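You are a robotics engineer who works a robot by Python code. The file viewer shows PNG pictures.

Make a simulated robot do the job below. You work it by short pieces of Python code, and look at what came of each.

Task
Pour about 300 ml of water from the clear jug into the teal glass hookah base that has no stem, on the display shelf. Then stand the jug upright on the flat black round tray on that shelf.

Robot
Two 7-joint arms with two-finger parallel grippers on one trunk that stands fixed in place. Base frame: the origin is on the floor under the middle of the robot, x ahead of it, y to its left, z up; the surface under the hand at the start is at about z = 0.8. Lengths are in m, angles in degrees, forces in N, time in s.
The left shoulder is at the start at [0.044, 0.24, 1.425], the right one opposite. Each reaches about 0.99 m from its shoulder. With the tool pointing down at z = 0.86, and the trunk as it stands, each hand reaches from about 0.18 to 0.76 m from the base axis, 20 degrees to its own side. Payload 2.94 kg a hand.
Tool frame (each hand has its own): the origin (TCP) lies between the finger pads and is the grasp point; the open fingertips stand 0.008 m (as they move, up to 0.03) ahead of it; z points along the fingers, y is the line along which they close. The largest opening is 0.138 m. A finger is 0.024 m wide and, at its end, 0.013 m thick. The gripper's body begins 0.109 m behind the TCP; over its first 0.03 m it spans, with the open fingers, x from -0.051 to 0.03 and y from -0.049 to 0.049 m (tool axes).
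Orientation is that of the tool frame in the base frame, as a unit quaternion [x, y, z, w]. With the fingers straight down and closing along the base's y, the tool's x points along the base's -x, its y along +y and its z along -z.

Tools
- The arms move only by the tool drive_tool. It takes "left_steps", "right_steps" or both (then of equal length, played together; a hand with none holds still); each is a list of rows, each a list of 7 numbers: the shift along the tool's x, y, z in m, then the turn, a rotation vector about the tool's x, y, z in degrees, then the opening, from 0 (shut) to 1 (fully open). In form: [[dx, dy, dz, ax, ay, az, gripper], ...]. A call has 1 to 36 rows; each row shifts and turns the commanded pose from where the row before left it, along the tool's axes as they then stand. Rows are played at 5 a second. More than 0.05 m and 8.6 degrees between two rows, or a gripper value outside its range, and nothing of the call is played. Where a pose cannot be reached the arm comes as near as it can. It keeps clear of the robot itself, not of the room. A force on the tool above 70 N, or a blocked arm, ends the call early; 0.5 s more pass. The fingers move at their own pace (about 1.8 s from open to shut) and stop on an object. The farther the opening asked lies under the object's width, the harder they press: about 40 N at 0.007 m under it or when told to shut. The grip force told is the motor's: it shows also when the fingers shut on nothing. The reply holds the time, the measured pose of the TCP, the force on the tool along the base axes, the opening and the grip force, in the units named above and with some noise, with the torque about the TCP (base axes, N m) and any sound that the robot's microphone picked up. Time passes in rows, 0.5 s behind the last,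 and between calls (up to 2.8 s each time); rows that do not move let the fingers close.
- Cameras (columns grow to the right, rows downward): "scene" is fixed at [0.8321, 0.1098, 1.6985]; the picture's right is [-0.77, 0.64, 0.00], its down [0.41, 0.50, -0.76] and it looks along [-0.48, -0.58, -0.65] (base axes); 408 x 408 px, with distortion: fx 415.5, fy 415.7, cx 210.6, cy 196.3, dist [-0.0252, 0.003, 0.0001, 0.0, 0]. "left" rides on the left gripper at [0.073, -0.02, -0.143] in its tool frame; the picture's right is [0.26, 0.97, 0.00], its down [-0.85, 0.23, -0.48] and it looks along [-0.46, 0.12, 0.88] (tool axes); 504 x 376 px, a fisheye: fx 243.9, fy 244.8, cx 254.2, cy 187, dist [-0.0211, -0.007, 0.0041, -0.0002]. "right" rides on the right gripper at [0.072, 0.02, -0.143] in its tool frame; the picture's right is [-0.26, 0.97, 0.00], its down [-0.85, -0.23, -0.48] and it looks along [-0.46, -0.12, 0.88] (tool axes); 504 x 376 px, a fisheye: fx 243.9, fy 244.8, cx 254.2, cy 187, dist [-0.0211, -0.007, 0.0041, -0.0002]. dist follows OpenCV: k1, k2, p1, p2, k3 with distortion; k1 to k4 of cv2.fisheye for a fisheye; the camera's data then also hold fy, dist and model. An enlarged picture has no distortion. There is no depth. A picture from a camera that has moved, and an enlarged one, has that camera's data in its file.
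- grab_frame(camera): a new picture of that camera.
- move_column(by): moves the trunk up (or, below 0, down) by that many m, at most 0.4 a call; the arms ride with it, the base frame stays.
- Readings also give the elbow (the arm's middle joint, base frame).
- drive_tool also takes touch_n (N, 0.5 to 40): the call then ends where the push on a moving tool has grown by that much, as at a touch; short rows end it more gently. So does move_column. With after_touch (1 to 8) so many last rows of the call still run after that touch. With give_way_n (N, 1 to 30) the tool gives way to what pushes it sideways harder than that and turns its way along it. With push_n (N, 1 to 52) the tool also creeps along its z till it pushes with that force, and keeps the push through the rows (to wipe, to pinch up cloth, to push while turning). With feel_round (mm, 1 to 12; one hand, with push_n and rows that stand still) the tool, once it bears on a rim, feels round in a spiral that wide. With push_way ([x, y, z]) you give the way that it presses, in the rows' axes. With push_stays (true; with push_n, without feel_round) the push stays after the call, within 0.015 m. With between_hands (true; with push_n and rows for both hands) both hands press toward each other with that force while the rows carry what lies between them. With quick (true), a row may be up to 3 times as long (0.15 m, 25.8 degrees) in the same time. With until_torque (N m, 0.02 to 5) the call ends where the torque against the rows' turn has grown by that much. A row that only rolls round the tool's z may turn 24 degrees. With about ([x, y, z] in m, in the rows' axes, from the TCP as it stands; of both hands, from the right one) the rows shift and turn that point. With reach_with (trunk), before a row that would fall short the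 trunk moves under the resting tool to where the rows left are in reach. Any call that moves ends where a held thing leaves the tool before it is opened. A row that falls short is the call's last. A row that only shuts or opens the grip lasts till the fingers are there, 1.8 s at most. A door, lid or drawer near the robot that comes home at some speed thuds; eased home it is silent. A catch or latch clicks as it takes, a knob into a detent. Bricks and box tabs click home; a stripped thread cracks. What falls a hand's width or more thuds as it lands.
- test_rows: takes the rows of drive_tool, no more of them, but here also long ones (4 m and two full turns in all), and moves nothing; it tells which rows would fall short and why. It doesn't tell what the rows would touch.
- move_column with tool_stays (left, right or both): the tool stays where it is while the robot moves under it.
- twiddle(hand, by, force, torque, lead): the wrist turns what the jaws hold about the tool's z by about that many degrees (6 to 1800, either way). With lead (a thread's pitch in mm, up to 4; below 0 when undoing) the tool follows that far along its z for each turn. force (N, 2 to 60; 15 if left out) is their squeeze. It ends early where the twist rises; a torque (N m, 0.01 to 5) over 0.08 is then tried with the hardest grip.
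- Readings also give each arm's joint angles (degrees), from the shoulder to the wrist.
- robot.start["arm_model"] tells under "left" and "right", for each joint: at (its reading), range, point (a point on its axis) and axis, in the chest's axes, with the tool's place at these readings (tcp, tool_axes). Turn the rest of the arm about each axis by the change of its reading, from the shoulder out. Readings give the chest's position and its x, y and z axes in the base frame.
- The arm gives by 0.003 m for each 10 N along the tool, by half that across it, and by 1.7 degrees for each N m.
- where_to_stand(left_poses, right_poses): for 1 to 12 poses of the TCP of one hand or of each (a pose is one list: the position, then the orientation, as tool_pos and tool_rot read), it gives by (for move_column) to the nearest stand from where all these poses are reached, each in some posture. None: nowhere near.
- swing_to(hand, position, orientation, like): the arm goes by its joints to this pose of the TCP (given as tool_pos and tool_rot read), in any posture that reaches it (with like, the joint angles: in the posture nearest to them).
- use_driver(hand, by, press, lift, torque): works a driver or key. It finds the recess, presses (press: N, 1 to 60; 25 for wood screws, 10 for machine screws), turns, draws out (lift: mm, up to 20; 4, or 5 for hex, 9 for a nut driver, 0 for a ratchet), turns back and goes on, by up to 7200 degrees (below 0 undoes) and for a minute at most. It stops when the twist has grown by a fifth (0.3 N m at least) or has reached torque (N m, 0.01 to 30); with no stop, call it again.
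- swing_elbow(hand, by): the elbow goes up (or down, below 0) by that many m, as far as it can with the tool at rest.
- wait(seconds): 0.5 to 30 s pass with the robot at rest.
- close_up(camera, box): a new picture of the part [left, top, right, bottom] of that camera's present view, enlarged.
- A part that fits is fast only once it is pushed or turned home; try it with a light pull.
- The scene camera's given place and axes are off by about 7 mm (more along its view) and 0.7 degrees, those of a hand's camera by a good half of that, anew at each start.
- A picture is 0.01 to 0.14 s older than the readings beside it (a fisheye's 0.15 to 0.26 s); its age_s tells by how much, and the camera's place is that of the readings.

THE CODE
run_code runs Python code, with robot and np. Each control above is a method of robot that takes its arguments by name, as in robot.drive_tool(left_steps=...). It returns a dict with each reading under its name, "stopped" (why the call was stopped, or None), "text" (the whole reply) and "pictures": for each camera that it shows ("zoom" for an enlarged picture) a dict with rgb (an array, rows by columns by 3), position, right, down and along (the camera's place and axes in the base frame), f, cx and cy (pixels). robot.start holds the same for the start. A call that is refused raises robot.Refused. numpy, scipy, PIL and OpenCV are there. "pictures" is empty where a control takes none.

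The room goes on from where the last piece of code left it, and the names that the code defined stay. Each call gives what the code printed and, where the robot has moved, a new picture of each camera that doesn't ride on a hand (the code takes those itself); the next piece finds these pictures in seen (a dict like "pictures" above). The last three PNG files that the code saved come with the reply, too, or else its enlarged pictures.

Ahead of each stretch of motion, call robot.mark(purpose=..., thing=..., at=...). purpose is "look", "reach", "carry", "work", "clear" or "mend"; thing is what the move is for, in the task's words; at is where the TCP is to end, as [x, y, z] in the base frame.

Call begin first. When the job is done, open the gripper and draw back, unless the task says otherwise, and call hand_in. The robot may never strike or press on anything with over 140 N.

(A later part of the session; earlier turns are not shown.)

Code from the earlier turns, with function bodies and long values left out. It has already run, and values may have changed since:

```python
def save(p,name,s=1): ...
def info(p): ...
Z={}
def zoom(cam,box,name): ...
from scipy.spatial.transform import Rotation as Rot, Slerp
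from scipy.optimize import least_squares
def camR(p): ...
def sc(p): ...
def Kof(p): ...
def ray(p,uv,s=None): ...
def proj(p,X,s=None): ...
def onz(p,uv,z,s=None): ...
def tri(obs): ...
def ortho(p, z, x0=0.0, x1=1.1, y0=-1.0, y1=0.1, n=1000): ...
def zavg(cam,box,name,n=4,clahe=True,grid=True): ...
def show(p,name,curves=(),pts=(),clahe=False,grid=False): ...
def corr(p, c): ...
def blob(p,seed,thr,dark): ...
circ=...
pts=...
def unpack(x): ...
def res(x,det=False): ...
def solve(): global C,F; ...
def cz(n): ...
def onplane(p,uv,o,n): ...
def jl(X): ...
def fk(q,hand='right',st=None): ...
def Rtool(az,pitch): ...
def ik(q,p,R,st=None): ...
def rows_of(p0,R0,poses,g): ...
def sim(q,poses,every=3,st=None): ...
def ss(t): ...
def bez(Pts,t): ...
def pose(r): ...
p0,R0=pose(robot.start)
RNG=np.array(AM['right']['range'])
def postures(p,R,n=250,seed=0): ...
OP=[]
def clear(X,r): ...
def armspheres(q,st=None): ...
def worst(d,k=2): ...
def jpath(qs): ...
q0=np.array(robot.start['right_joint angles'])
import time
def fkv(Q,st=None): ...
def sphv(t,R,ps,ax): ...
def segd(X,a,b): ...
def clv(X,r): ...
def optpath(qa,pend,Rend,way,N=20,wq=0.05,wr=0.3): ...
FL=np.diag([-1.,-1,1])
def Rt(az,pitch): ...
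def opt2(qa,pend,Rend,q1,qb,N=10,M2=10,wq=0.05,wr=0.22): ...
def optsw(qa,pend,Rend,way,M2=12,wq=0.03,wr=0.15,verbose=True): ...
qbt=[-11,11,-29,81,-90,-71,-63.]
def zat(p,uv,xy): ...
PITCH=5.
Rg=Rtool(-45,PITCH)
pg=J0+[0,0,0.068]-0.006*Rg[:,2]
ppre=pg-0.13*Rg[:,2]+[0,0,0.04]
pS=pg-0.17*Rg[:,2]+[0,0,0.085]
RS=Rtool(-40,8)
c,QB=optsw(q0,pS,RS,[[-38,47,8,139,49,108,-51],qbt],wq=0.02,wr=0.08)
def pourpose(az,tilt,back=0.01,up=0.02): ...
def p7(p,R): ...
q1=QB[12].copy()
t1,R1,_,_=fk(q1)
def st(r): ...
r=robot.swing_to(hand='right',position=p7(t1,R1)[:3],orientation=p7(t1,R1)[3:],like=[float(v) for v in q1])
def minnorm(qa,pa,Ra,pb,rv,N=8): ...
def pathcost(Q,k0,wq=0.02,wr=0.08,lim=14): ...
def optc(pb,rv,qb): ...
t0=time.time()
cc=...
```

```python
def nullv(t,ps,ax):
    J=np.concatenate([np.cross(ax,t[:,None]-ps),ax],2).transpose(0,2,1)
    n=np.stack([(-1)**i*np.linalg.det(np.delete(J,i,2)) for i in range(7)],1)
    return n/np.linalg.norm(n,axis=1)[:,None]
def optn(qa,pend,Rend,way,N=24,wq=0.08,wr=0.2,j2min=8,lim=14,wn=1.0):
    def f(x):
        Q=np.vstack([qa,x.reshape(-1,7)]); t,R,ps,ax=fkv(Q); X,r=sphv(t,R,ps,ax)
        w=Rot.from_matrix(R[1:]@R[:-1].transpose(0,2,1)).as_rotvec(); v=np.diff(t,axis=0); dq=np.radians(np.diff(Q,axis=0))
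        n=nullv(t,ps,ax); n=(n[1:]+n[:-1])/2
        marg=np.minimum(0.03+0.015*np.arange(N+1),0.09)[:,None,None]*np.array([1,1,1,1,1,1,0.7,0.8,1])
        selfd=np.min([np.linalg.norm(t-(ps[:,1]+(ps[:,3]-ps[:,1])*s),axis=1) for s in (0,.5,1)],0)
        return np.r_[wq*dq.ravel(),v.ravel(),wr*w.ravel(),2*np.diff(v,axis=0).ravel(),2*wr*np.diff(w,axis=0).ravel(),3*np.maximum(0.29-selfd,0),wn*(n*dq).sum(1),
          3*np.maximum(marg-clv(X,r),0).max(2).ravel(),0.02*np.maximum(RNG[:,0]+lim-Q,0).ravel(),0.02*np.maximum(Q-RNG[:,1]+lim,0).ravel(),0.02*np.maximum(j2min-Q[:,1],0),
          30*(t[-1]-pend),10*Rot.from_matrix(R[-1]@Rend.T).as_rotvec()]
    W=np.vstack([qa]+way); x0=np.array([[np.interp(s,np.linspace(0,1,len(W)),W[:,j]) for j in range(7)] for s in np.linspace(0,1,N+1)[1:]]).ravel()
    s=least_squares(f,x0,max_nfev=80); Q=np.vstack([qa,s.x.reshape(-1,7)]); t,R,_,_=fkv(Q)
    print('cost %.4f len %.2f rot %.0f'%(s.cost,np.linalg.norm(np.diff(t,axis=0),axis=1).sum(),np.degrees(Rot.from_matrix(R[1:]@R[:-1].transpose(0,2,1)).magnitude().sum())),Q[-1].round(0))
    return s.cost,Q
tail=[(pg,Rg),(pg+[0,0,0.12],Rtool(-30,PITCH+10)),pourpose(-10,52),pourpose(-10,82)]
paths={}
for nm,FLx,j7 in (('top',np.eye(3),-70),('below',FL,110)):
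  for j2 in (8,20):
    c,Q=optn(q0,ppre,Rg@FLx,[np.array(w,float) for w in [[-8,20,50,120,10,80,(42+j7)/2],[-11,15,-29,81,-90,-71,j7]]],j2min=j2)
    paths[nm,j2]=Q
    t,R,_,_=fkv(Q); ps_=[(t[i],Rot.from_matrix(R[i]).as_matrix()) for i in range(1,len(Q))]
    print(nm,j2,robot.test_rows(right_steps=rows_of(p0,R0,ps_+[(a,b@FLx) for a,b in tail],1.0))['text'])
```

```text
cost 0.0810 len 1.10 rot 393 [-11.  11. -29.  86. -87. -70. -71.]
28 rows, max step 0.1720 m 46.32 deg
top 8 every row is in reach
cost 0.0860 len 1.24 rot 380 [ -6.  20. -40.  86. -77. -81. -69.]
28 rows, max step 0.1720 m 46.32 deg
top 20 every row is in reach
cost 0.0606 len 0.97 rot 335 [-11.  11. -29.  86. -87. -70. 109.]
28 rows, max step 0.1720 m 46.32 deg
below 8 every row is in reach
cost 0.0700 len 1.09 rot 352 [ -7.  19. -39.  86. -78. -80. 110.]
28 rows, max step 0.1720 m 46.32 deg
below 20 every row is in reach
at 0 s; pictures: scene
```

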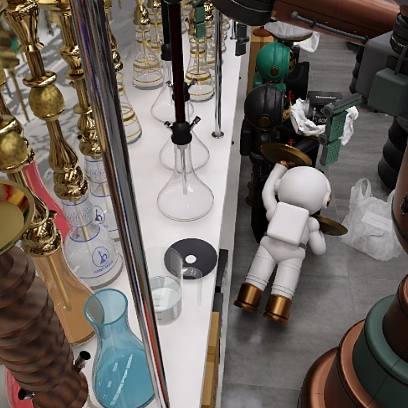

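```python
from scipy.interpolate import CubicSpline
def ease(N,a=0.15,b=0.2):
    tt=(np.arange(N)+0.5)/N; v=np.minimum(1,np.minimum(tt/a if a else 1,(1-tt)/b if b else 1))*np.ones(N); return np.cumsum(v)/v.sum()
def resample(Q,N):
    csq=CubicSpline(np.linspace(0,1,len(Q)),Q); Qn=csq(ease(N)); t,R,_,_=fkv(Qn)
    out=[(t[i],Rot.from_matrix(R[i]).as_matrix()) for i in range(N)]; out[-1]=(ppre,Rg)
    return Qn,out
Q=paths['top',8]
Qn,ps_=resample(Q,32); print(robot.test_rows(right_steps=rows_of(p0,R0,ps_+tail,1.0))['text'])
Qn,reach=resample(Q,36); rows=rows_of(p0,R0,reach,1.0); print(robot.test_rows(right_steps=rows)['text'])
jpath(Qn)
```

```text
36 rows, max step 0.1720 m 46.32 deg
every row is in reach
36 rows, max step 0.0559 m 14.80 deg
every row is in reach
[104.  36.  87. 121.  67.  93.  41.] tcp [ 0.18 -0.66  1.32] z [-0.02 -0.01 -1.  ] x [-1.   -0.01  0.02] elb [ 0.38 -0.36  1.54] wr [ 0.18 -0.66  1.58] [('redstem', 0.026)]
[103.  34.  85. 122.  65.  92.  40.] tcp [ 0.17 -0.66  1.33] z [-0.07 -0.04 -1.  ] x [-1.   -0.02  0.07] elb [ 0.38 -0.35  1.54] wr [ 0.19 -0.65  1.59] [('redstem', 0.028)]
[101.  32.  82. 123.  63.  90.  38.] tcp [ 0.16 -0.65  1.35] z [-0.15 -0.09 -0.98] x [-0.99 -0.04  0.16] elb [ 0.39 -0.34  1.53] wr [ 0.2  -0.63  1.6 ] [('redstem', 0.033)]
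[ 99.  29.  78. 125.  61.  87.  36.] tcp [ 0.14 -0.65  1.37] z [-0.28 -0.15 -0.95] x [-0.96 -0.06  0.29] elb [ 0.4  -0.32  1.51] wr [ 0.21 -0.61  1.61] [('redstem', 0.043)]
[ 95.  25.  73. 126.  57.  83.  33.] tcp [ 0.11 -0.64  1.39] z [-0.43 -0.22 -0.87] x [-0.89 -0.06  0.45] elb [ 0.41 -0.31  1.48] wr [ 0.23 -0.59  1.61] [('redstem', 0.056)]
[ 89.  21.  69. 128.  53.  78.  30.] tcp [ 0.09 -0.64  1.42] z [-0.61 -0.29 -0.74] x [-0.76 -0.05  0.65] elb [ 0.42 -0.3   1.44] wr [ 0.25 -0.56  1.61] [('redstem', 0.069)]
[ 83.  18.  65. 129.  49.  73.  29.] tcp [ 0.08 -0.63  1.45] z [-0.76 -0.32 -0.56] x [-0.59 -0.02  0.81] elb [ 0.42 -0.29  1.39] wr [ 0.27 -0.54  1.59] [('redstem', 0.078)]
[ 75.  15.  62. 130.  45.  68.  28.] tcp [ 0.07 -0.62  1.47] z [-0.88 -0.33 -0.35] x [-0.37  0.01  0.93] elb [ 0.41 -0.28  1.34] wr [ 0.29 -0.53  1.56] [('redstem', 0.084)]
[ 67.  12.  60. 130.  40.  64.  28.] tcp [ 0.07 -0.61  1.49] z [-0.94 -0.31 -0.12] x [-0.13  0.03  0.99] elb [ 0.39 -0.28  1.28] wr [ 0.31 -0.53  1.52] [('redstem', 0.087)]
[ 59.  10.  58. 130.  35.  61.  29.] tcp [ 0.08 -0.6   1.51] z [-0.95 -0.28  0.12] x [0.12 0.03 0.99] elb [ 0.37 -0.28  1.23] wr [ 0.32 -0.53  1.48] [('redstem', 0.087)]
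[ 50.   9.  57. 129.  29.  58.  29.] tcp [ 0.09 -0.59  1.53] z [-0.91 -0.22  0.35] x [0.36 0.02 0.93] elb [ 0.34 -0.29  1.18] wr [ 0.32 -0.53  1.44] [('redstem', 0.086)]
[ 41.   8.  55. 128.  23.  56.  30.] tcp [ 0.1  -0.58  1.54] z [-0.81 -0.15  0.57] x [ 0.57 -0.    0.82] elb [ 0.3  -0.29  1.13] wr [ 0.31 -0.54  1.39] [('redstem', 0.086)]
[ 32.   8.  53. 128.  17.  54.  31.] tcp [ 0.13 -0.57  1.54] z [-0.66 -0.08  0.75] x [ 0.75 -0.05  0.66] elb [ 0.25 -0.3   1.1 ] wr [ 0.3  -0.55  1.35] [('redstem', 0.086)]
[ 23.   8.  52. 127.  11.  52.  31.] tcp [ 0.15 -0.55  1.54] z [-0.48 -0.01  0.88] x [ 0.87 -0.12  0.47] elb [ 0.19 -0.31  1.07] wr [ 0.27 -0.55  1.32] [('redstem', 0.086)]
[ 15.   8.  51. 127.   5.  51.  31.] tcp [ 0.18 -0.54  1.53] z [-0.27  0.04  0.96] x [ 0.94 -0.21  0.27] elb [ 0.14 -0.32  1.05] wr [ 0.24 -0.55  1.29] [('redstem', 0.085)]
[  7.   8.  49. 126.  -1.  50.  30.] tcp [ 0.2  -0.53  1.52] z [-0.05  0.09  0.99] x [ 0.94 -0.32  0.08] elb [ 0.09 -0.32  1.03] wr [ 0.22 -0.56  1.26] [('redstem', 0.091)]
[ -0.   8.  48. 126.  -8.  48.  28.] tcp [ 0.23 -0.52  1.5 ] z [0.16 0.13 0.98] x [ 0.9  -0.43 -0.09] elb [ 0.04 -0.33  1.03] wr [ 0.19 -0.56  1.25] [('redstem', 0.097)]
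[ -7.   9.  46. 126. -15.  46.  26.] tcp [ 0.26 -0.51  1.48] z [0.36 0.15 0.92] x [ 0.8  -0.55 -0.22] elb [-0.01 -0.33  1.03] wr [ 0.17 -0.55  1.24] [('redstem', 0.096)]
[-13.  10.  45. 127. -22.  43.  24.] tcp [ 0.28 -0.51  1.45] z [0.54 0.16 0.83] x [ 0.68 -0.66 -0.31] elb [-0.05 -0.33  1.04] wr [ 0.15 -0.55  1.24] [('redstem', 0.095)]
[-18.  11.  42. 127. -30.  39.  22.] tcp [ 0.31 -0.5   1.42] z [0.69 0.15 0.71] x [ 0.53 -0.77 -0.35] elb [-0.08 -0.34  1.05] wr [ 0.13 -0.54  1.24] [('redstem', 0.096)]
[-22.  12.  39. 128. -38.  34.  20.] tcp [ 0.33 -0.49  1.38] z [0.8  0.13 0.58] x [ 0.38 -0.86 -0.34] elb [-0.11 -0.34  1.06] wr [ 0.13 -0.52  1.24] [('redstem', 0.101)]
[-26.  13.  35. 129. -47.  28.  18.] tcp [ 0.36 -0.48  1.35] z [0.89 0.09 0.45] x [ 0.23 -0.93 -0.28] elb [-0.13 -0.34  1.07] wr [ 0.13 -0.5   1.23] [('redstem', 0.108)]
[-29.  14.  31. 130. -57.  22.  15.] tcp [ 0.38 -0.47  1.31] z [0.94 0.04 0.33] x [ 0.1  -0.98 -0.18] elb [-0.15 -0.35  1.08] wr [ 0.13 -0.48  1.23] [('redstem', 0.118)]
[-32.  17.  25. 130. -67.  14.  14.] tcp [ 0.39 -0.46  1.27] z [ 0.97 -0.02  0.22] x [-0.01 -1.   -0.06] elb [-0.17 -0.36  1.09] wr [ 0.14 -0.45  1.21] [('redstem', 0.121)]
[-34.  20.  19. 129. -78.   5.  13.] tcp [ 0.41 -0.45  1.23] z [ 0.99 -0.08  0.14] x [-0.1  -0.99  0.1 ] elb [-0.18 -0.37  1.1 ] wr [ 0.15 -0.43  1.19] [('redstem', 0.126)]
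[-34.  18.  15. 126. -90.   3.  10.] tcp [ 0.41 -0.44  1.18] z [ 0.99 -0.14  0.08] x [-0.15 -0.95  0.27] elb [-0.18 -0.36  1.09] wr [ 0.16 -0.4   1.16] [('redstem', 0.134)]
[-34.  31.  -0. 124. -83. -18.  -4.] tcp [ 0.43 -0.42  1.15] z [ 0.98 -0.17  0.06] x [-0.18 -0.89  0.42] elb [-0.17 -0.43  1.12] wr [ 0.18 -0.37  1.14] [('redstem', 0.156)]
[-31.  37. -14. 122. -73. -36. -24.] tcp [ 0.43 -0.41  1.1 ] z [ 0.96 -0.27 -0.05] x [-0.19 -0.78  0.6 ] elb [-0.15 -0.46  1.13] wr [ 0.18 -0.34  1.11] [('redstem', 0.178)]
[-26.  31. -19. 119. -71. -42. -42.] tcp [ 0.44 -0.4   1.06] z [ 0.93 -0.35 -0.09] x [-0.18 -0.66  0.73] elb [-0.13 -0.42  1.1 ] wr [ 0.2  -0.3   1.09] [('shelf', 0.191)]
[-23.  26. -24. 113. -73. -50. -53.] tcp [ 0.44 -0.38  1.02] z [ 0.88 -0.45 -0.13] x [-0.14 -0.52  0.84] elb [-0.11 -0.4   1.08] wr [ 0.22 -0.27  1.06] [('shelf', 0.165)]
[-20.  22. -26. 107. -76. -57. -61.] tcp [ 0.45 -0.37  0.99] z [ 0.83 -0.53 -0.14] x [-0.09 -0.38  0.92] elb [-0.09 -0.37  1.06] wr [ 0.23 -0.23  1.03] [('shelf', 0.146)]
[-17.  18. -28. 100. -80. -61. -65.] tcp [ 0.45 -0.36  0.97] z [ 0.79 -0.6  -0.13] x [-0.04 -0.27  0.96] elb [-0.07 -0.35  1.05] wr [ 0.25 -0.21  1.  ] [('shelf', 0.131)]
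[-15.  15. -28.  94. -83. -65. -68.] tcp [ 0.45 -0.35  0.95] z [ 0.75 -0.65 -0.12] x [-0.   -0.18  0.98] elb [-0.05 -0.33  1.04] wr [ 0.26 -0.19  0.98] [('shelf', 0.12)]
[-13.  13. -29.  90. -85. -68. -70.] tcp [ 0.45 -0.35  0.93] z [ 0.73 -0.68 -0.1 ] x [ 0.03 -0.12  0.99] elb [-0.04 -0.32  1.03] wr [ 0.27 -0.17  0.96] [('shelf', 0.112)]
[-12.  12. -29.  87. -86. -70. -71.] tcp [ 0.45 -0.34  0.93] z [ 0.71 -0.7  -0.09] x [ 0.05 -0.08  1.  ] elb [-0.03 -0.31  1.03] wr [ 0.27 -0.16  0.95] [('shelf', 0.107)]
[-11.  11. -29.  86. -87. -70. -71.] tcp [ 0.45 -0.34  0.92] z [ 0.7  -0.7  -0.09] x [ 0.06 -0.06  1.  ] elb [-0.03 -0.31  1.03] wr [ 0.27 -0.16  0.95] [('shelf', 0.106)]
at 0 s; pictures: scene
```

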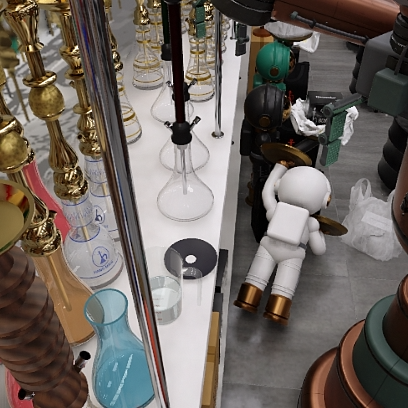

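```python
robot.mark(purpose='reach',thing='clear jug',at=[float(v) for v in ppre])
r=robot.drive_tool(right_steps=rows,quick=True); st(r)
cmd=(ppre.copy(),Rg.copy())
pm,Rm=pose(r); print(pm-ppre,Rot.from_matrix(Rg.T@Rm).as_rotvec(degrees=True))
p=robot.grab_frame(camera='right')['pictures']['right']; Z['r_pre']=p; show(p,'r_pre',grid=True)
p=robot.grab_frame(camera='left')['pictures']['left']; Z['l_pre']=p; show(p,'l_pre')
```

```text
stopped None t 8.6 pos [0.4526, -0.3399, 0.9224] F [-0.4, 0.8, 0.2] T [-0.01, 0.02, 0.0] gap 0.1381 0.0 q [-13.8, 6.7, -23.6, 86.0, -92.4, -64.8, -71.0] elb [-0.0458, -0.2801, 1.0291] chest [0.0022, -0.0001, 1.3976]
[-0.0004  0.0016 -0.0005] [ 0.1177 -0.1968  0.037 ]
at 9 s; pictures: scene, r_pre.png, l_pre.png
```

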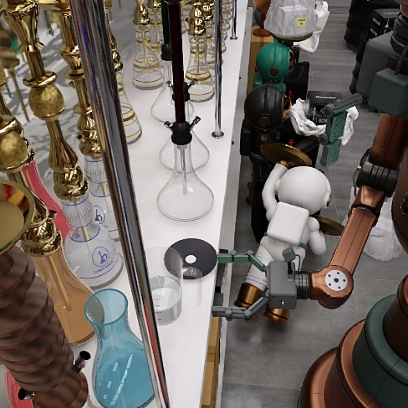

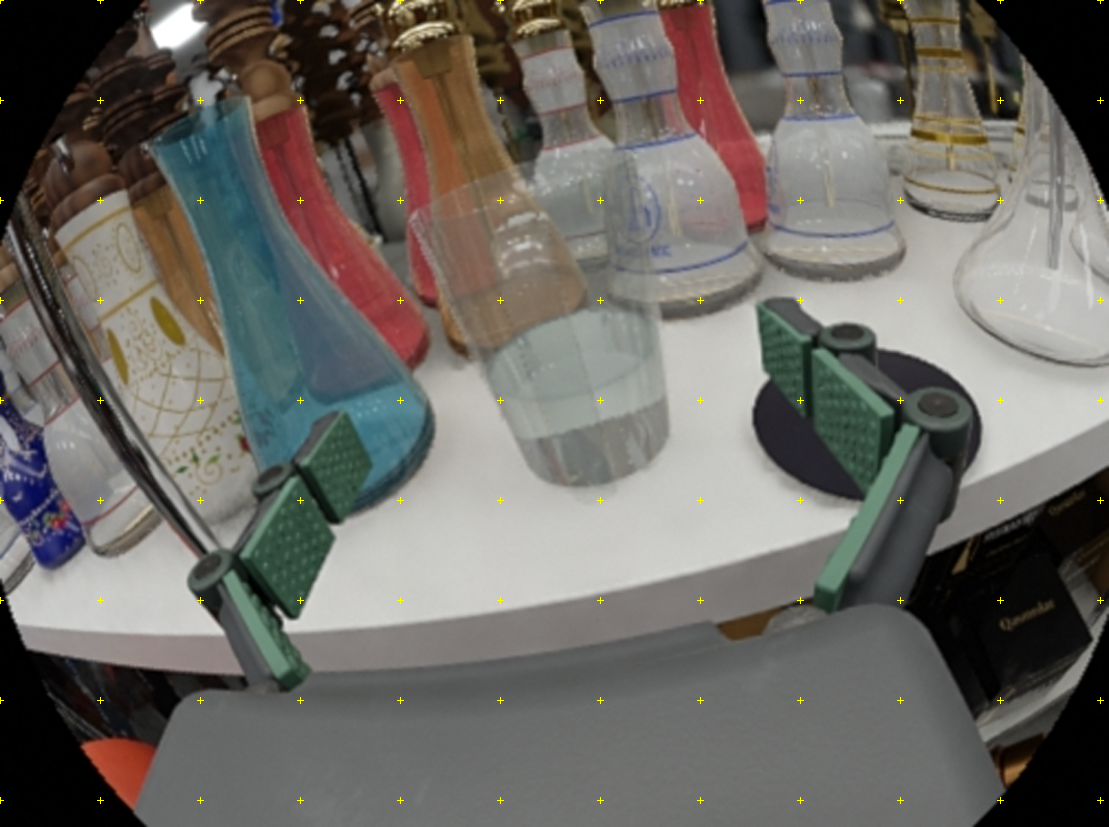

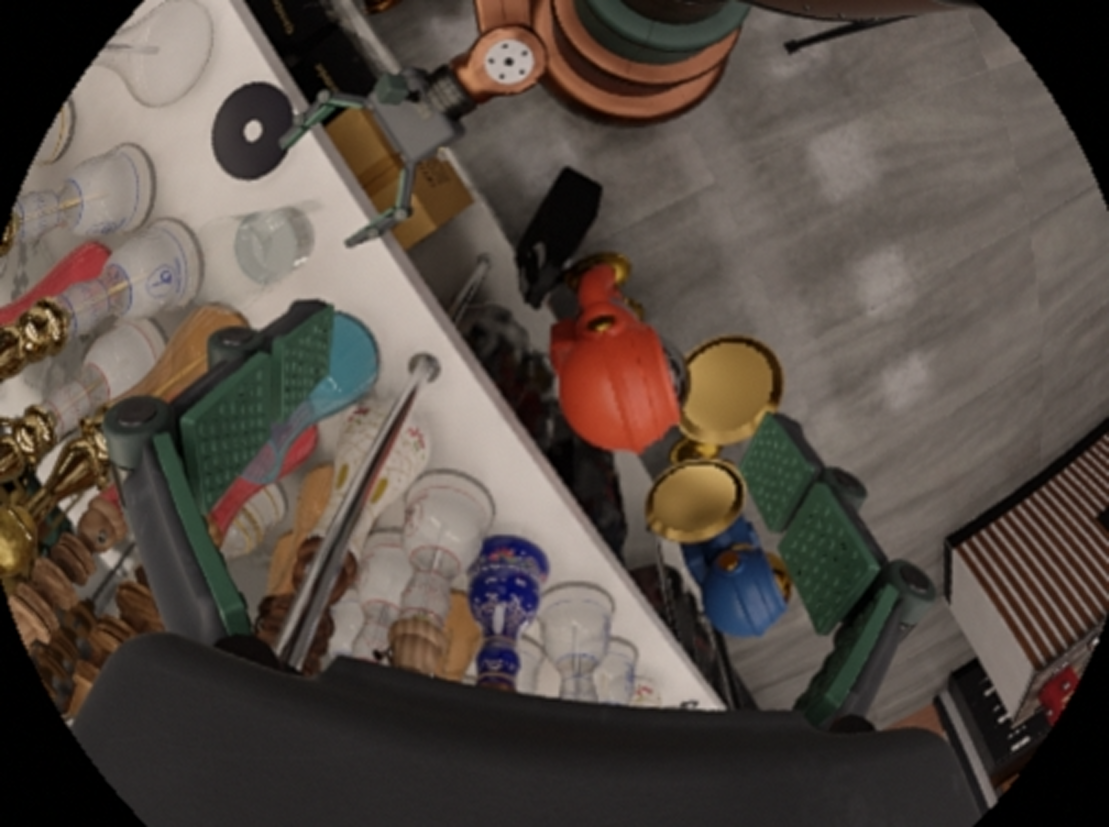

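```python
zavg('right',[165,55,335,240],'rj2')
zavg('right',[55,25,135,105],'rm2',clahe=False)
zavg('scene',[200,235,300,335],'s_grip',n=2,clahe=False)
```

```text
at 9 s; pictures: rj2.png, rm2.png, s_grip.png
```

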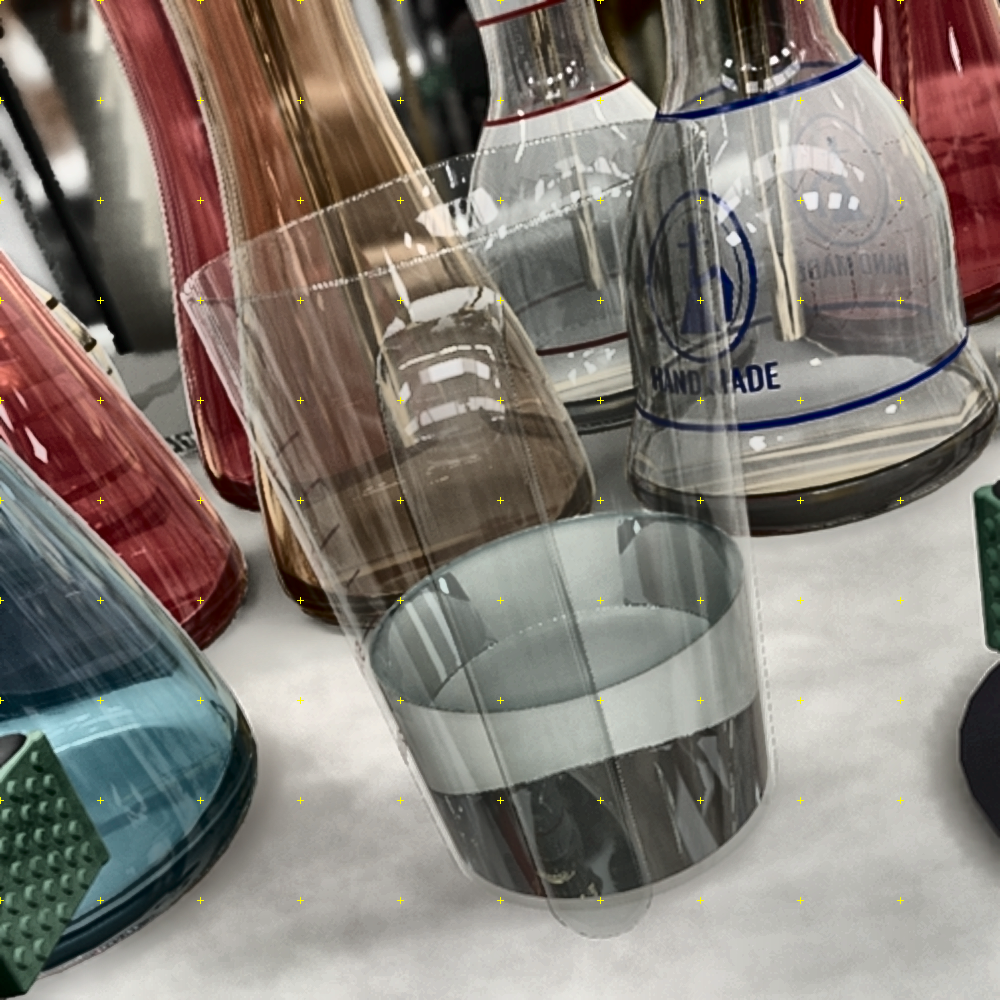

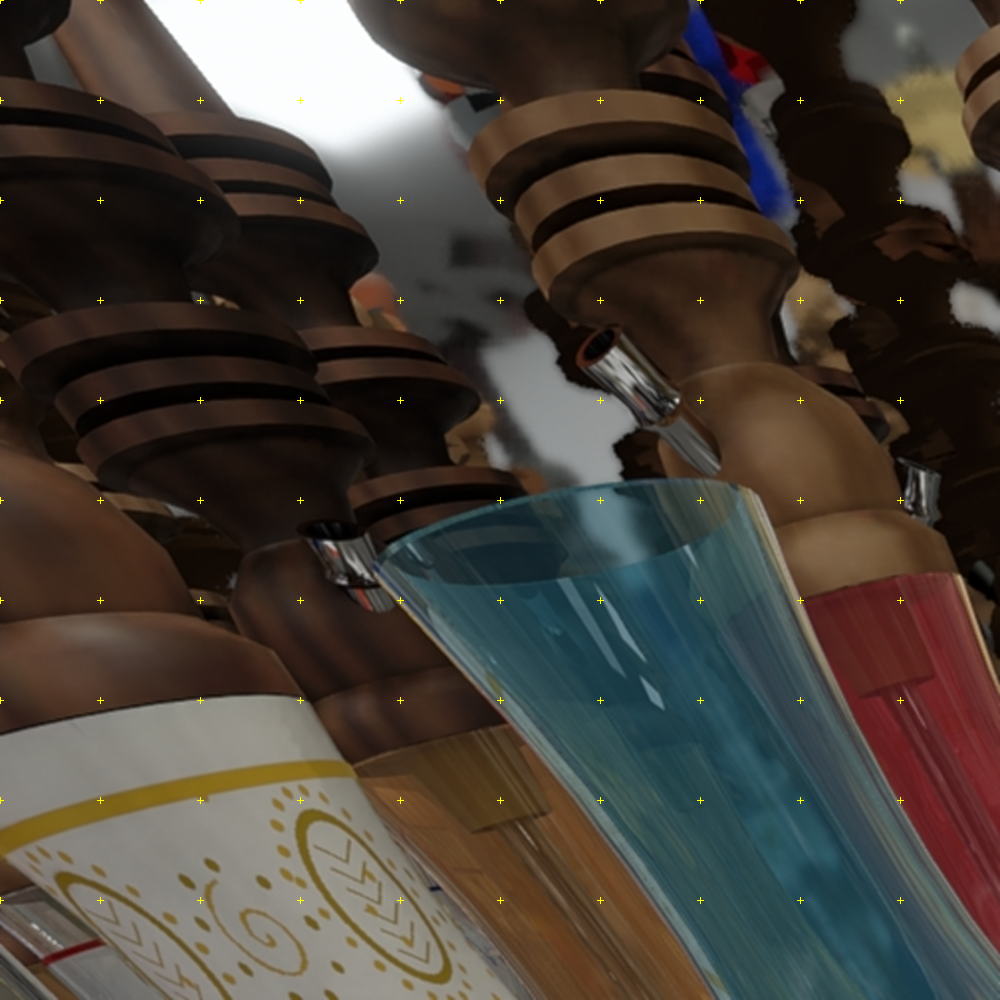

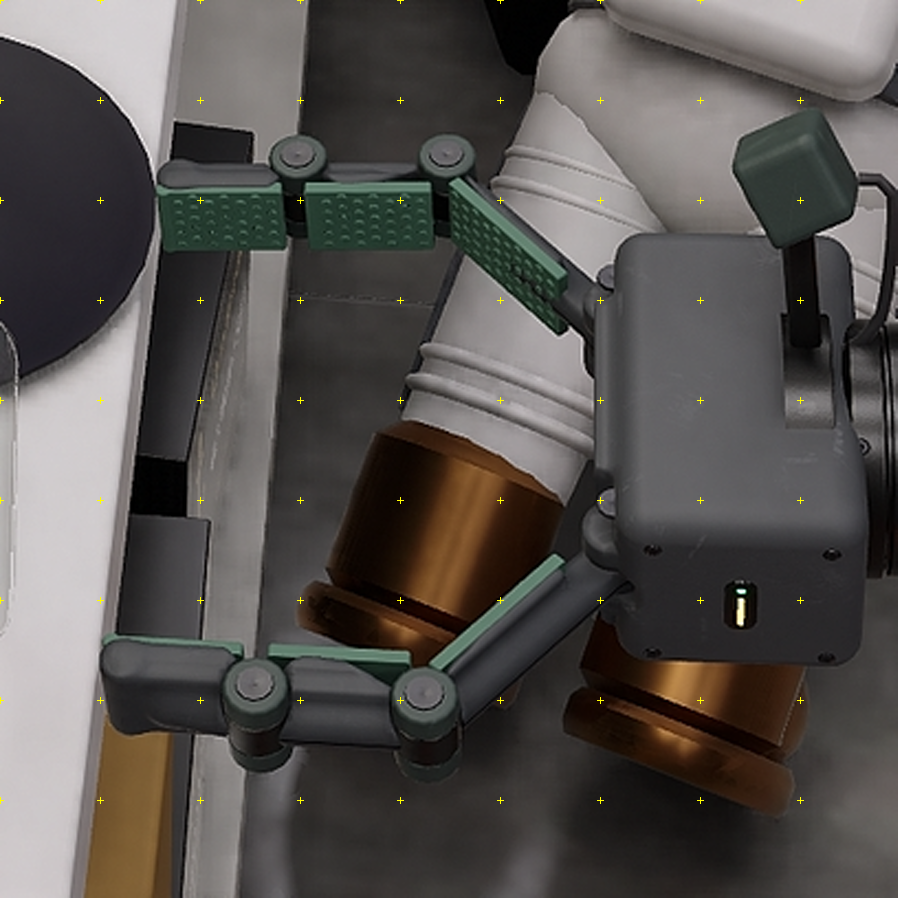

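```python
zavg('left',[115,20,220,125],'l_grip',n=2,clahe=False)
zavg('right',[50,30,215,245],'r_teal2',n=2,clahe=False)
zavg('right',[330,130,460,260],'r_tray2',n=2,clahe=False)
```

```text
at 9 s; pictures: l_grip.png, r_teal2.png, r_tray2.png
```

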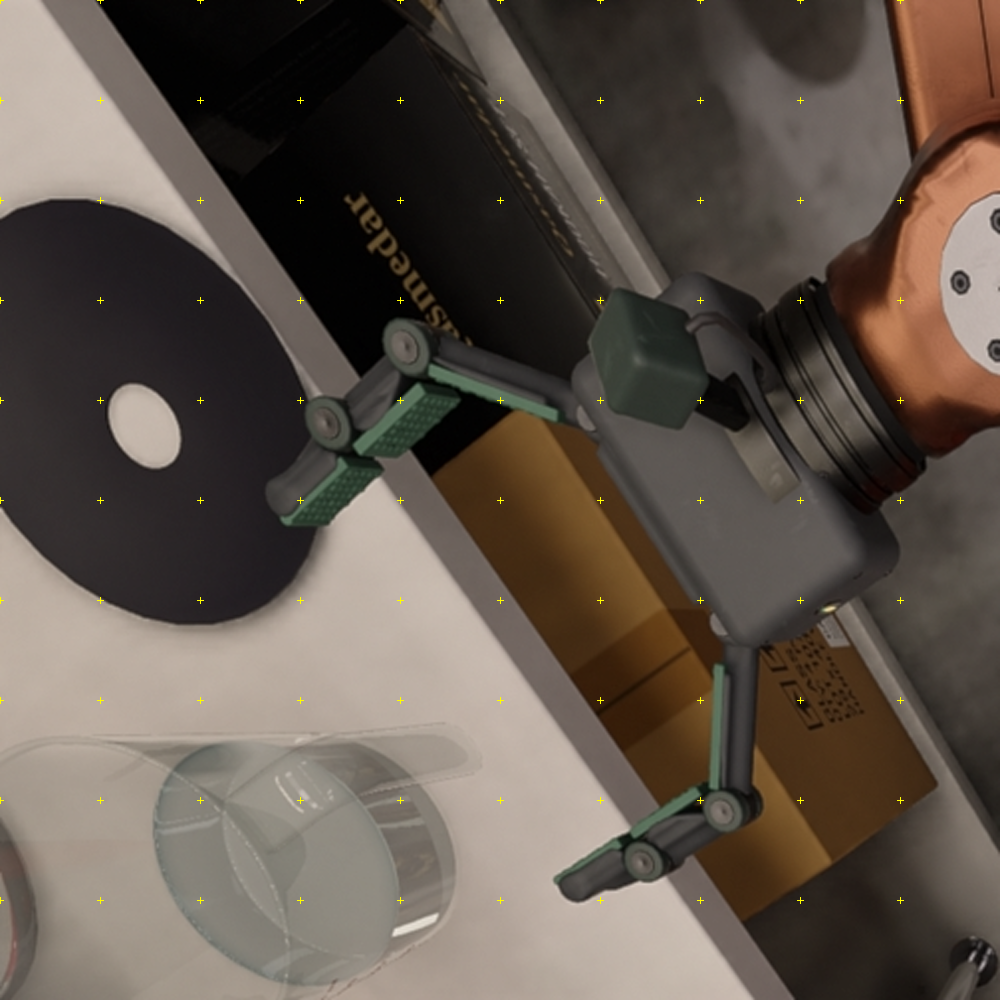

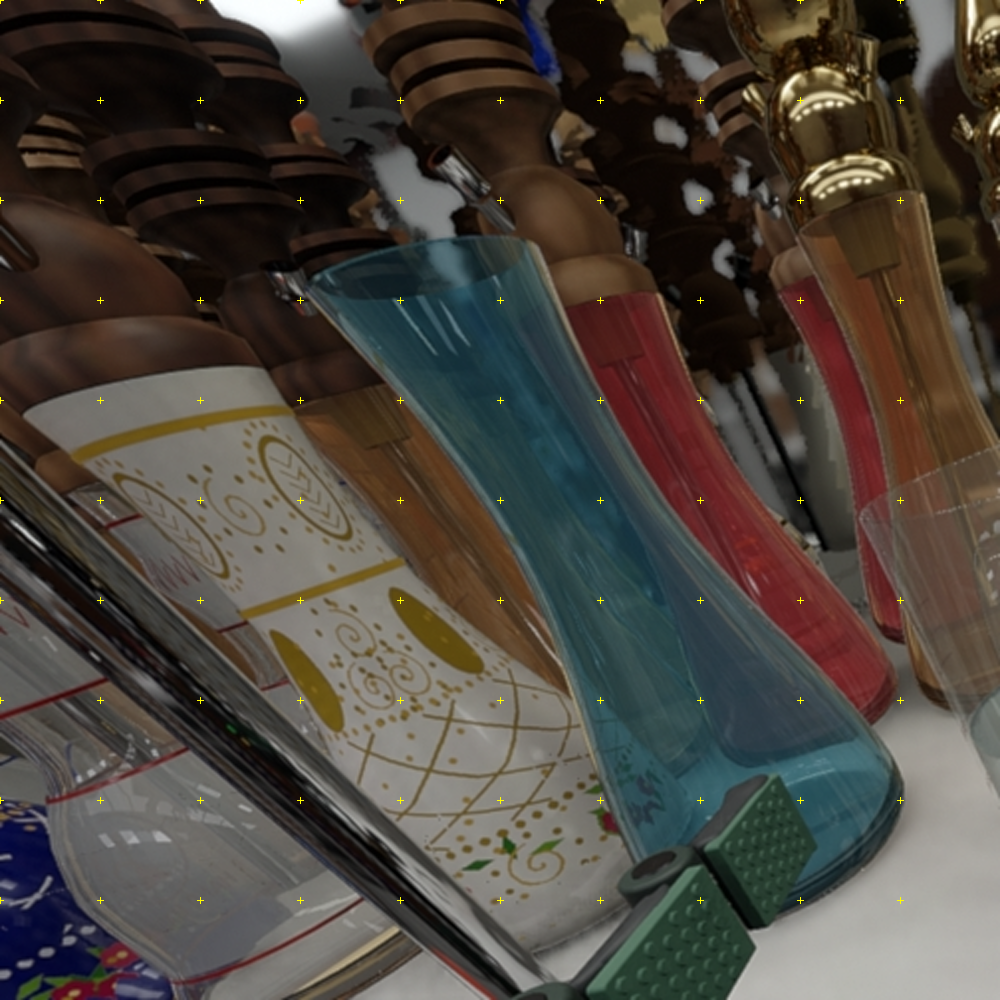

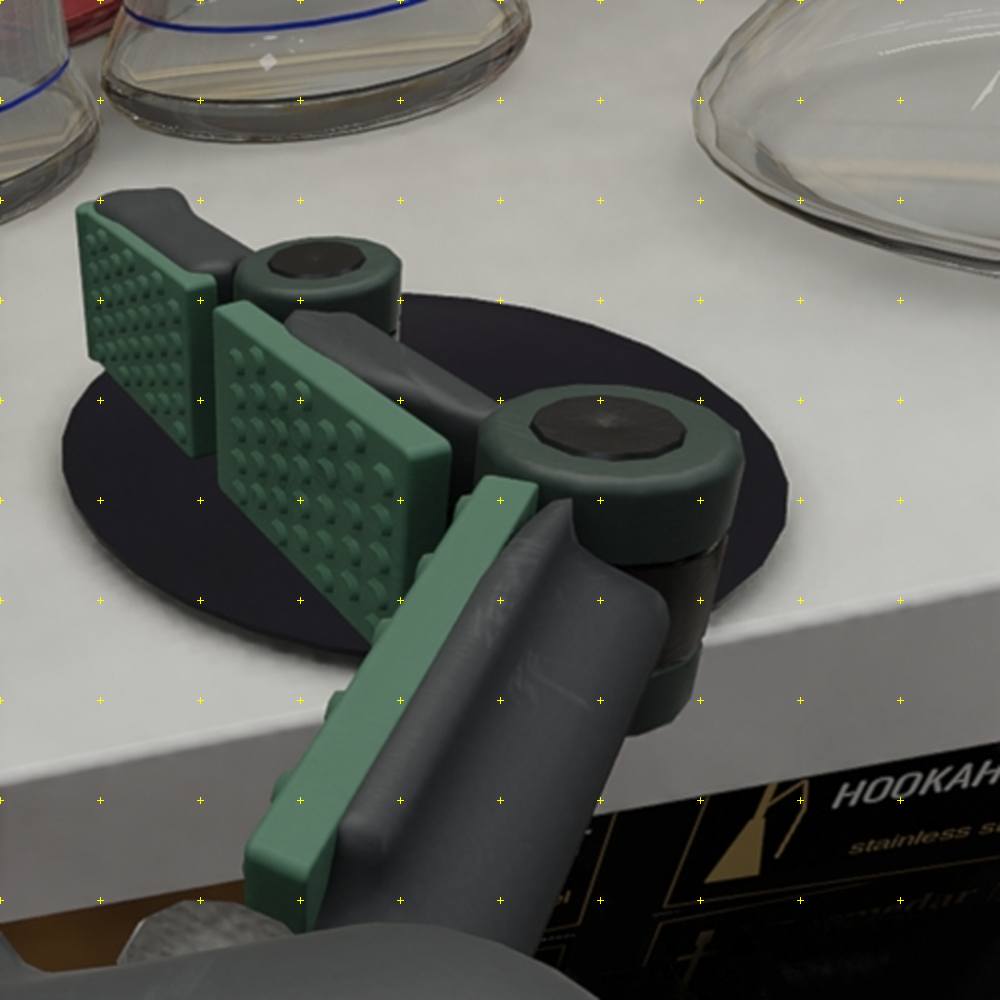

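```python
circ['water'][1]['rj2']=[(369,660),(385,622),(430,578),(500,539),(580,517),(660,512),(720,532),(743,575),(720,620),(660,665),(580,698),(500,713),(430,710),(385,692)]
circ['rim'][1]['rj2']=[(186,288),(210,262),(270,229),(620,123),(680,120),(705,133),(660,172),(600,197),(500,234),(400,264),(330,284),(260,296)]
circ['jbot'][1]['rj2']=[(470,875),(520,900),(660,892),(720,862),(762,818)]
circ['mouth'][1]['rm2']=[(376,565),(400,541),(460,516),(540,493),(620,481),(700,479),(750,489)]
circ['tray'][1]['r_tray2']=[(62,450),(80,395),(80,520),(140,580),(240,630),(340,652),(420,293),(520,304),(620,335),(720,395),(775,455),(787,510),(760,575)]
# gripper marks in the tool frame
rr=[robot.grab_frame(camera='left') for i in range(3)]
print([k for k in rr[0]])
pm,Rm=pose(r)
gobs=[('k1',+1,'s_grip',(297,154)),('k2',+1,'s_grip',(446,154)),('k1',-1,'s_grip',(254,683)),('k2',-1,'s_grip',(425,692)),
('k1',+1,'l_grip',(326,423)),('k2',+1,'l_grip',(404,346)),('k1',-1,'l_grip',(643,861)),('k2',-1,'l_grip',(724,810)),
('k1',+1,'r_tray2',(316,258)),('k2',+1,'r_tray2',(607,422)),('k1',-1,'r_teal2',(657,864)),
('tip',+1,'s_grip',(157,190)),('tip',-1,'s_grip',(103,634)),('tip',+1,'l_grip',(283,521)),('tip',-1,'l_grip',(553,880)),('tip',+1,'r_tray2',(75,205)),('tip',-1,'r_teal2',(782,773))]
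gp0={'k1':[0.016,0.078,-0.03],'k2':[0.016,0.078,-0.07],'tip':[0.012,0.069,0.008]}
TH=np.linspace(0,2*np.pi,361)
def circle(f,th=TH): return np.c_[f[0]+f[3]*np.cos(th),f[1]+f[3]*np.sin(th),np.full(len(th),f[2])]
def curvedist(q,uv,X):
    # signed angular distance of pixel rays to a 3D curve
    d=ray(q,uv); c=X-q['position']; c/=np.linalg.norm(c,axis=1)[:,None]
    m=c[1:]+c[:-1]; m/=np.linalg.norm(m,axis=1)[:,None]; i=(d@m.T).argmax(1)
    n=np.cross(c[i],c[i+1]); n/=np.linalg.norm(n,axis=1)[:,None]
    return (d*n).sum(1)
def unpack(x):
    C={c:x[6*i:6*i+6] for i,c in enumerate('slr')}; k=18; F={}
    for n in circ: F[n]=x[k:k+4]; k+=4
    for n in list(pts)+list(gp0): F[n]=x[k:k+3]; k+=3
    return C,F
def res(x,det=False):
    C,F=unpack(x); out=[]; D={}; cache={}
    def cp(n):
        if n not in cache: cache[n]=corr(Z[n],C[n[0]])
        return cache[n]
    for c in 'slr':
        k=1 if c=='s' else 0.55
        out+=list(C[c][:3]/(np.array([0.005,0.005,0.008])*k))+list(C[c][3:]/(np.radians(0.5)*k))
    for n,(x0,ob) in circ.items():
        X=circle(F[n])
        for im,uv in ob.items():
            q=cp(im); e=curvedist(q,uv,X)*np.linalg.norm(F[n][:3]-q['position']); out+=list(e/0.0006); D[n,im]=np.sqrt((e**2).mean())
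    for n,(x0,ob) in pts.items():
        for im,uv in ob.items():
            q=cp(im); e=np.cross(F[n]-q['position'],ray(q,uv)[0]); out+=list(e/0.001); D[n,im]=np.linalg.norm(e)
    for n,sg,im,uv in gobs:
        q=cp(im); e=np.cross(pm+Rm@(F[n]*[1,sg,1])-q['position'],ray(q,uv)[0]); out+=list(e/0.0006); D[n,sg,im]=np.linalg.norm(e)
    out+=list((F['tip']-gp0['tip'])/0.0007)
    for a,b in [('hole','tray'),('water','rim'),('jbot','rim'),('mouth','tbase')]: out+=list((F[a][:2]-F[b][:2])/0.0002)
    return D if det else np.array(out)
x0=np.r_[np.concatenate([C[c] for c in 'slr']),np.concatenate([F[n] for n in list(circ)+list(pts)]),np.concatenate(list(gp0.values()))]
s=least_squares(res,x0,x_scale=0.01); C,F=unpack(s.x); sd=unpack(np.sqrt(np.diag(np.linalg.inv(s.jac.T@s.jac))))[1]
for c in C: print(c,C[c][:3],np.degrees(C[c][3:]))
for n in F: print(n,F[n],sd[n])
print({k:round(float(v)*1000,1) for k,v in res(s.x,True).items()})
print('spout',tri([(cz('lj'),(262,783)),(cz('rj'),(335,830))]))
print('handle tip',tri([(cz('sj'),(704,698)),(cz('lj'),(925,420)),(cz('rj2'),(605,937))]))
```

```text
['stopped', 'text', 'taken', 'pictures']
s [-0.0052 -0.0012  0.0026] [-0.3362 -0.3522  0.037 ]
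l [-0.0004  0.0022  0.008 ] [0.3116 0.1135 0.263 ]
r [ 0.0006  0.0007 -0.0006] [0.0207 0.3834 0.3276]
hole [ 0.4    -0.5239  0.8009  0.0144] [0.0005 0.0004 0.0006 0.0001]
tray [ 0.4    -0.5238  0.8059  0.075 ] [0.0005 0.0004 0.0006 0.0001]
water [ 0.5519 -0.4383  0.868   0.0515] [0.0005 0.0004 0.0006 0.0001]
rim [ 0.5518 -0.4383  0.9702  0.0588] [0.0005 0.0004 0.0006 0.0001]
jbot [ 0.5517 -0.4383  0.8032  0.0494] [0.0005 0.0004 0.001  0.0005]
mouth [ 0.7149 -0.3331  1.0845  0.0377] [0.0007 0.0006 0.0007 0.0002]
tbase [ 0.715  -0.3331  0.8004  0.0678] [0.0007 0.0006 0.0016 0.0007]
pole2 [-0.0652 -0.9619  0.8049] [0.0016 0.002  0.0027]
port1 [ 0.2337 -0.6895  1.1151] [0.001  0.001  0.0015]
port2 [ 0.0979 -0.8799  1.1154] [0.0012 0.0018 0.002 ]
stemend1 [ 0.2745 -0.7142  0.848 ] [0.001  0.001  0.0016]
k1 [ 0.0139  0.0825 -0.0287] [0.0007 0.0003 0.0007]
k2 [ 0.0138  0.0836 -0.0688] [0.0008 0.0004 0.0007]
tip [0.0125 0.0696 0.0084] [0.0005 0.0003 0.0005]
{('hole', 's_jug'): 0.3, ('hole', 'l_jug'): 0.2, ('hole', 'r_tray'): 0.2, ('tray', 's_jug'): 0.9, ('tray', 'l_jug'): 0.5, ('tray', 'r_tray'): 0.5, ('tray', 'r_tray2'): 0.7, ('water', 'sj'): 0.2, ('water', 'lj'): 0.4, ('water', 'rj'): 0.5, ('water', 'rj2'): 0.4, ('rim', 'sj'): 0.3, ('rim', 'lj'): 0.4, ('rim', 'rj'): 0.3, ('rim', 'rj2'): 0.4, ('jbot', 'sj'): 0.8, ('jbot', 'lj'): 0.6, ('jbot', 'rj'): 0.8, ('jbot', 'rj2'): 0.8, ('mouth', 's_teal'): 0.3, ('mouth', 'l_teal'): 0.3, ('mouth', 'rm2'): 0.1, ('tbase', 'l_teal'): 0.7, ('tbase', 'r_jug'): 0.6, ('pole2', 's_far'): 0.5, ('pole2', 'r_far'): 0.5, ('port1', 's_far'): 0.1, ('port1', 'r_far'): 0.1, ('port2', 's_far'): 0.4, ('port2', 'r_far'): 0.4, ('stemend1', 's_hand'): 1.4, ('stemend1', 'r_far'): 1.4, ('k1', 1, 's_grip'): 0.4, ('k2', 1, 's_grip'): 0.3, ('k1', -1, 's_grip'): 0.3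, ('k2', -1, 's_grip'): 0.1, ('k1', 1, 'l_grip'): 0.2, ('k2', 1, 'l_grip'): 0.3, ('k1', -1, 'l_grip'): 0.2, ('k2', -1, 'l_grip'): 0.5, ('k1', 1, 'r_tray2'): 0.2, ('k2', 1, 'r_tray2'): 0.5, ('k1', -1, 'r_teal2'): 0.2, ('tip', 1, 's_grip'): 0.8, ('tip', -1, 's_grip'): 0.4, ('tip', 1, 'l_grip'): 1.0, ('tip', -1, 'l_grip'): 0.3, ('tip', 1, 'r_tray2'): 0.6, ('tip', -1, 'r_teal2'): 0.8}
spout (array([ 0.6015, -0.4895,  0.9686]), [0.0001, 0.0001])
handle tip (array([ 0.4872, -0.3718,  0.831 ]), [0.0019, 0.0025, 0.0015])
at 9 s; pictures: none, as the robot has not moved
```

```python
J0=np.array([0.5518,-0.4383,0.800]); AZ0=-45.8; az0=np.radians(AZ0)
u0=np.array([np.cos(az0),np.sin(az0),0]); v0=np.array([-u0[1],u0[0],0])
M=np.array([0.7149,-0.3331,1.0845]); T0=np.array([0.400,-0.5238,0.801])
OP[-1]=('teal',M[0],M[1],OP[-1][3],np.interp(OP[-1][3],[0.8,0.83,0.9,0.96,1.0,1.04,1.087],[0.072,0.072,0.054,0.036,0.031,0.032,0.038]))
rout=lambda h:0.0494+(0.0596-0.0494)*h/0.170
def oncone(p,uv,far,off=0.0):
    out=[]
    for d in ray(p,uv):
        ts=np.linspace(0.1,1.3,24001); X=jl(p['position']+ts[:,None]*d); e=np.hypot(X[:,0],X[:,1])-rout(X[:,2])-off
        i=np.where(np.diff(np.sign(e)))[0]; out.append(X[i[-1] if far else i[0]])
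    return np.array(out)
print('marks 500,750,1000',oncone(cz('rj'),[(500,497),(553,563),(607,635)],True))
print('text 250..1000',oncone(cz('sj'),[(286,835),(272,764),(260,693),(250,625)],False))
w0=robot.wait(seconds=3); print(w0['text'])
Rg=Rtool(AZ0,PITCH); pg=J0+[0,0,0.068]-0.005*Rg[:,2]
app=[(bez([cmd[0],pg-0.06*u0,pg],s),Slerp([0,1],Rot.from_matrix([cmd[1],Rg]))(min(1,s*1.5)).as_matrix()) for s in ease(10,0.25,0.5)]
rows=rows_of(*cmd,app+[(pg,Rg)]*3,[1.0]*10+[0.68]*3)
print(robot.test_rows(right_steps=rows)['text'])
robot.mark(purpose='reach',thing='clear jug',at=[float(v) for v in pg])
r=robot.drive_tool(right_steps=rows); st(r); cmd=(pg.copy(),Rg.copy()); rgrip=r
pm,Rm=pose(r); print(pm-pg,Rot.from_matrix(Rg.T@Rm).as_rotvec(degrees=True))
zavg('scene',[130,225,250,345],'s_g',n=2,clahe=False)
zavg('left',[75,60,175,155],'l_g',n=2,clahe=False)
p=robot.grab_frame(camera='right')['pictures']['right']; Z['r_g']=p; show(p,'r_g',grid=True)
```

```text
marks 500,750,1000 [[0.0111 0.0524 0.0691]
 [0.0112 0.0541 0.0971]
 [0.0119 0.0556 0.1249]]
text 250..1000 [[-0.0052  0.0513  0.0354]
 [-0.0052  0.0531  0.0661]
 [-0.0056  0.0549  0.0956]
 [-0.0062  0.0564  0.1226]]
time: 11.6
left_tool_pos: [0.4271, -0.0675, 1.3734]
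left_tool_rot: [0.0, 1.0, 0.0, 0.0]
left_ft_force: [-0.4, 0.4, 0.8]
left_mean force: [-0.04, 0.01, -0.01]
left_ft_torque: [0.0, 0.02, -0.04]
left_finger_gap: 0.138
left_grip_force: 0.2
left_joint angles: [108.3, 32.5, -69.2, 85.0, -69.3, 99.2, -101.8]
left_elbow: [0.3919, 0.2692, 1.5649]
right_tool_pos: [0.4529, -0.3399, 0.9221]
right_tool_rot: [0.682, -0.282, 0.624, 0.258]
right_ft_force: [0.6, 0.2, -0.3]
right_mean force: [-0.05, -0.05, -0.08]
right_ft_torque: [0.02, -0.01, -0.01]
right_finger_gap: 0.1381
right_grip_force: 0.0
right_joint angles: [-13.7, 6.7, -23.6, 85.8, -92.4, -64.9, -70.9]
right_elbow: [-0.0458, -0.2801, 1.0291]
trunk travel left (down, up): [-0.568, 0.166]
chest position: [0.0022, -0.0002, 1.3976]
chest axes: [[1.0, 0.0, -0.0074], [0.0, 1.0, 0.0001], [0.0074, -0.0001, 1.0]]
13 rows, max step 0.0263 m 0.19 deg
every row is in reach
stopped None t 15.5 pos [0.5477, -0.4337, 0.8687] F [-1.0, 0.8, -0.3] T [0.15, -0.04, 0.03] gap 0.1087 40.4 q [1.3, 12.2, -17.5, 63.1, -88.7, -59.2, -59.0] elb [0.0604, -0.3188, 1.0321] chest [0.0022, -0.0002, 1.3976]
[-0.0006  0.001   0.0003] [-0.1068 -0.1935  0.0104]
at 16 s; pictures: scene, s_g.png, l_g.png, r_g.png
```

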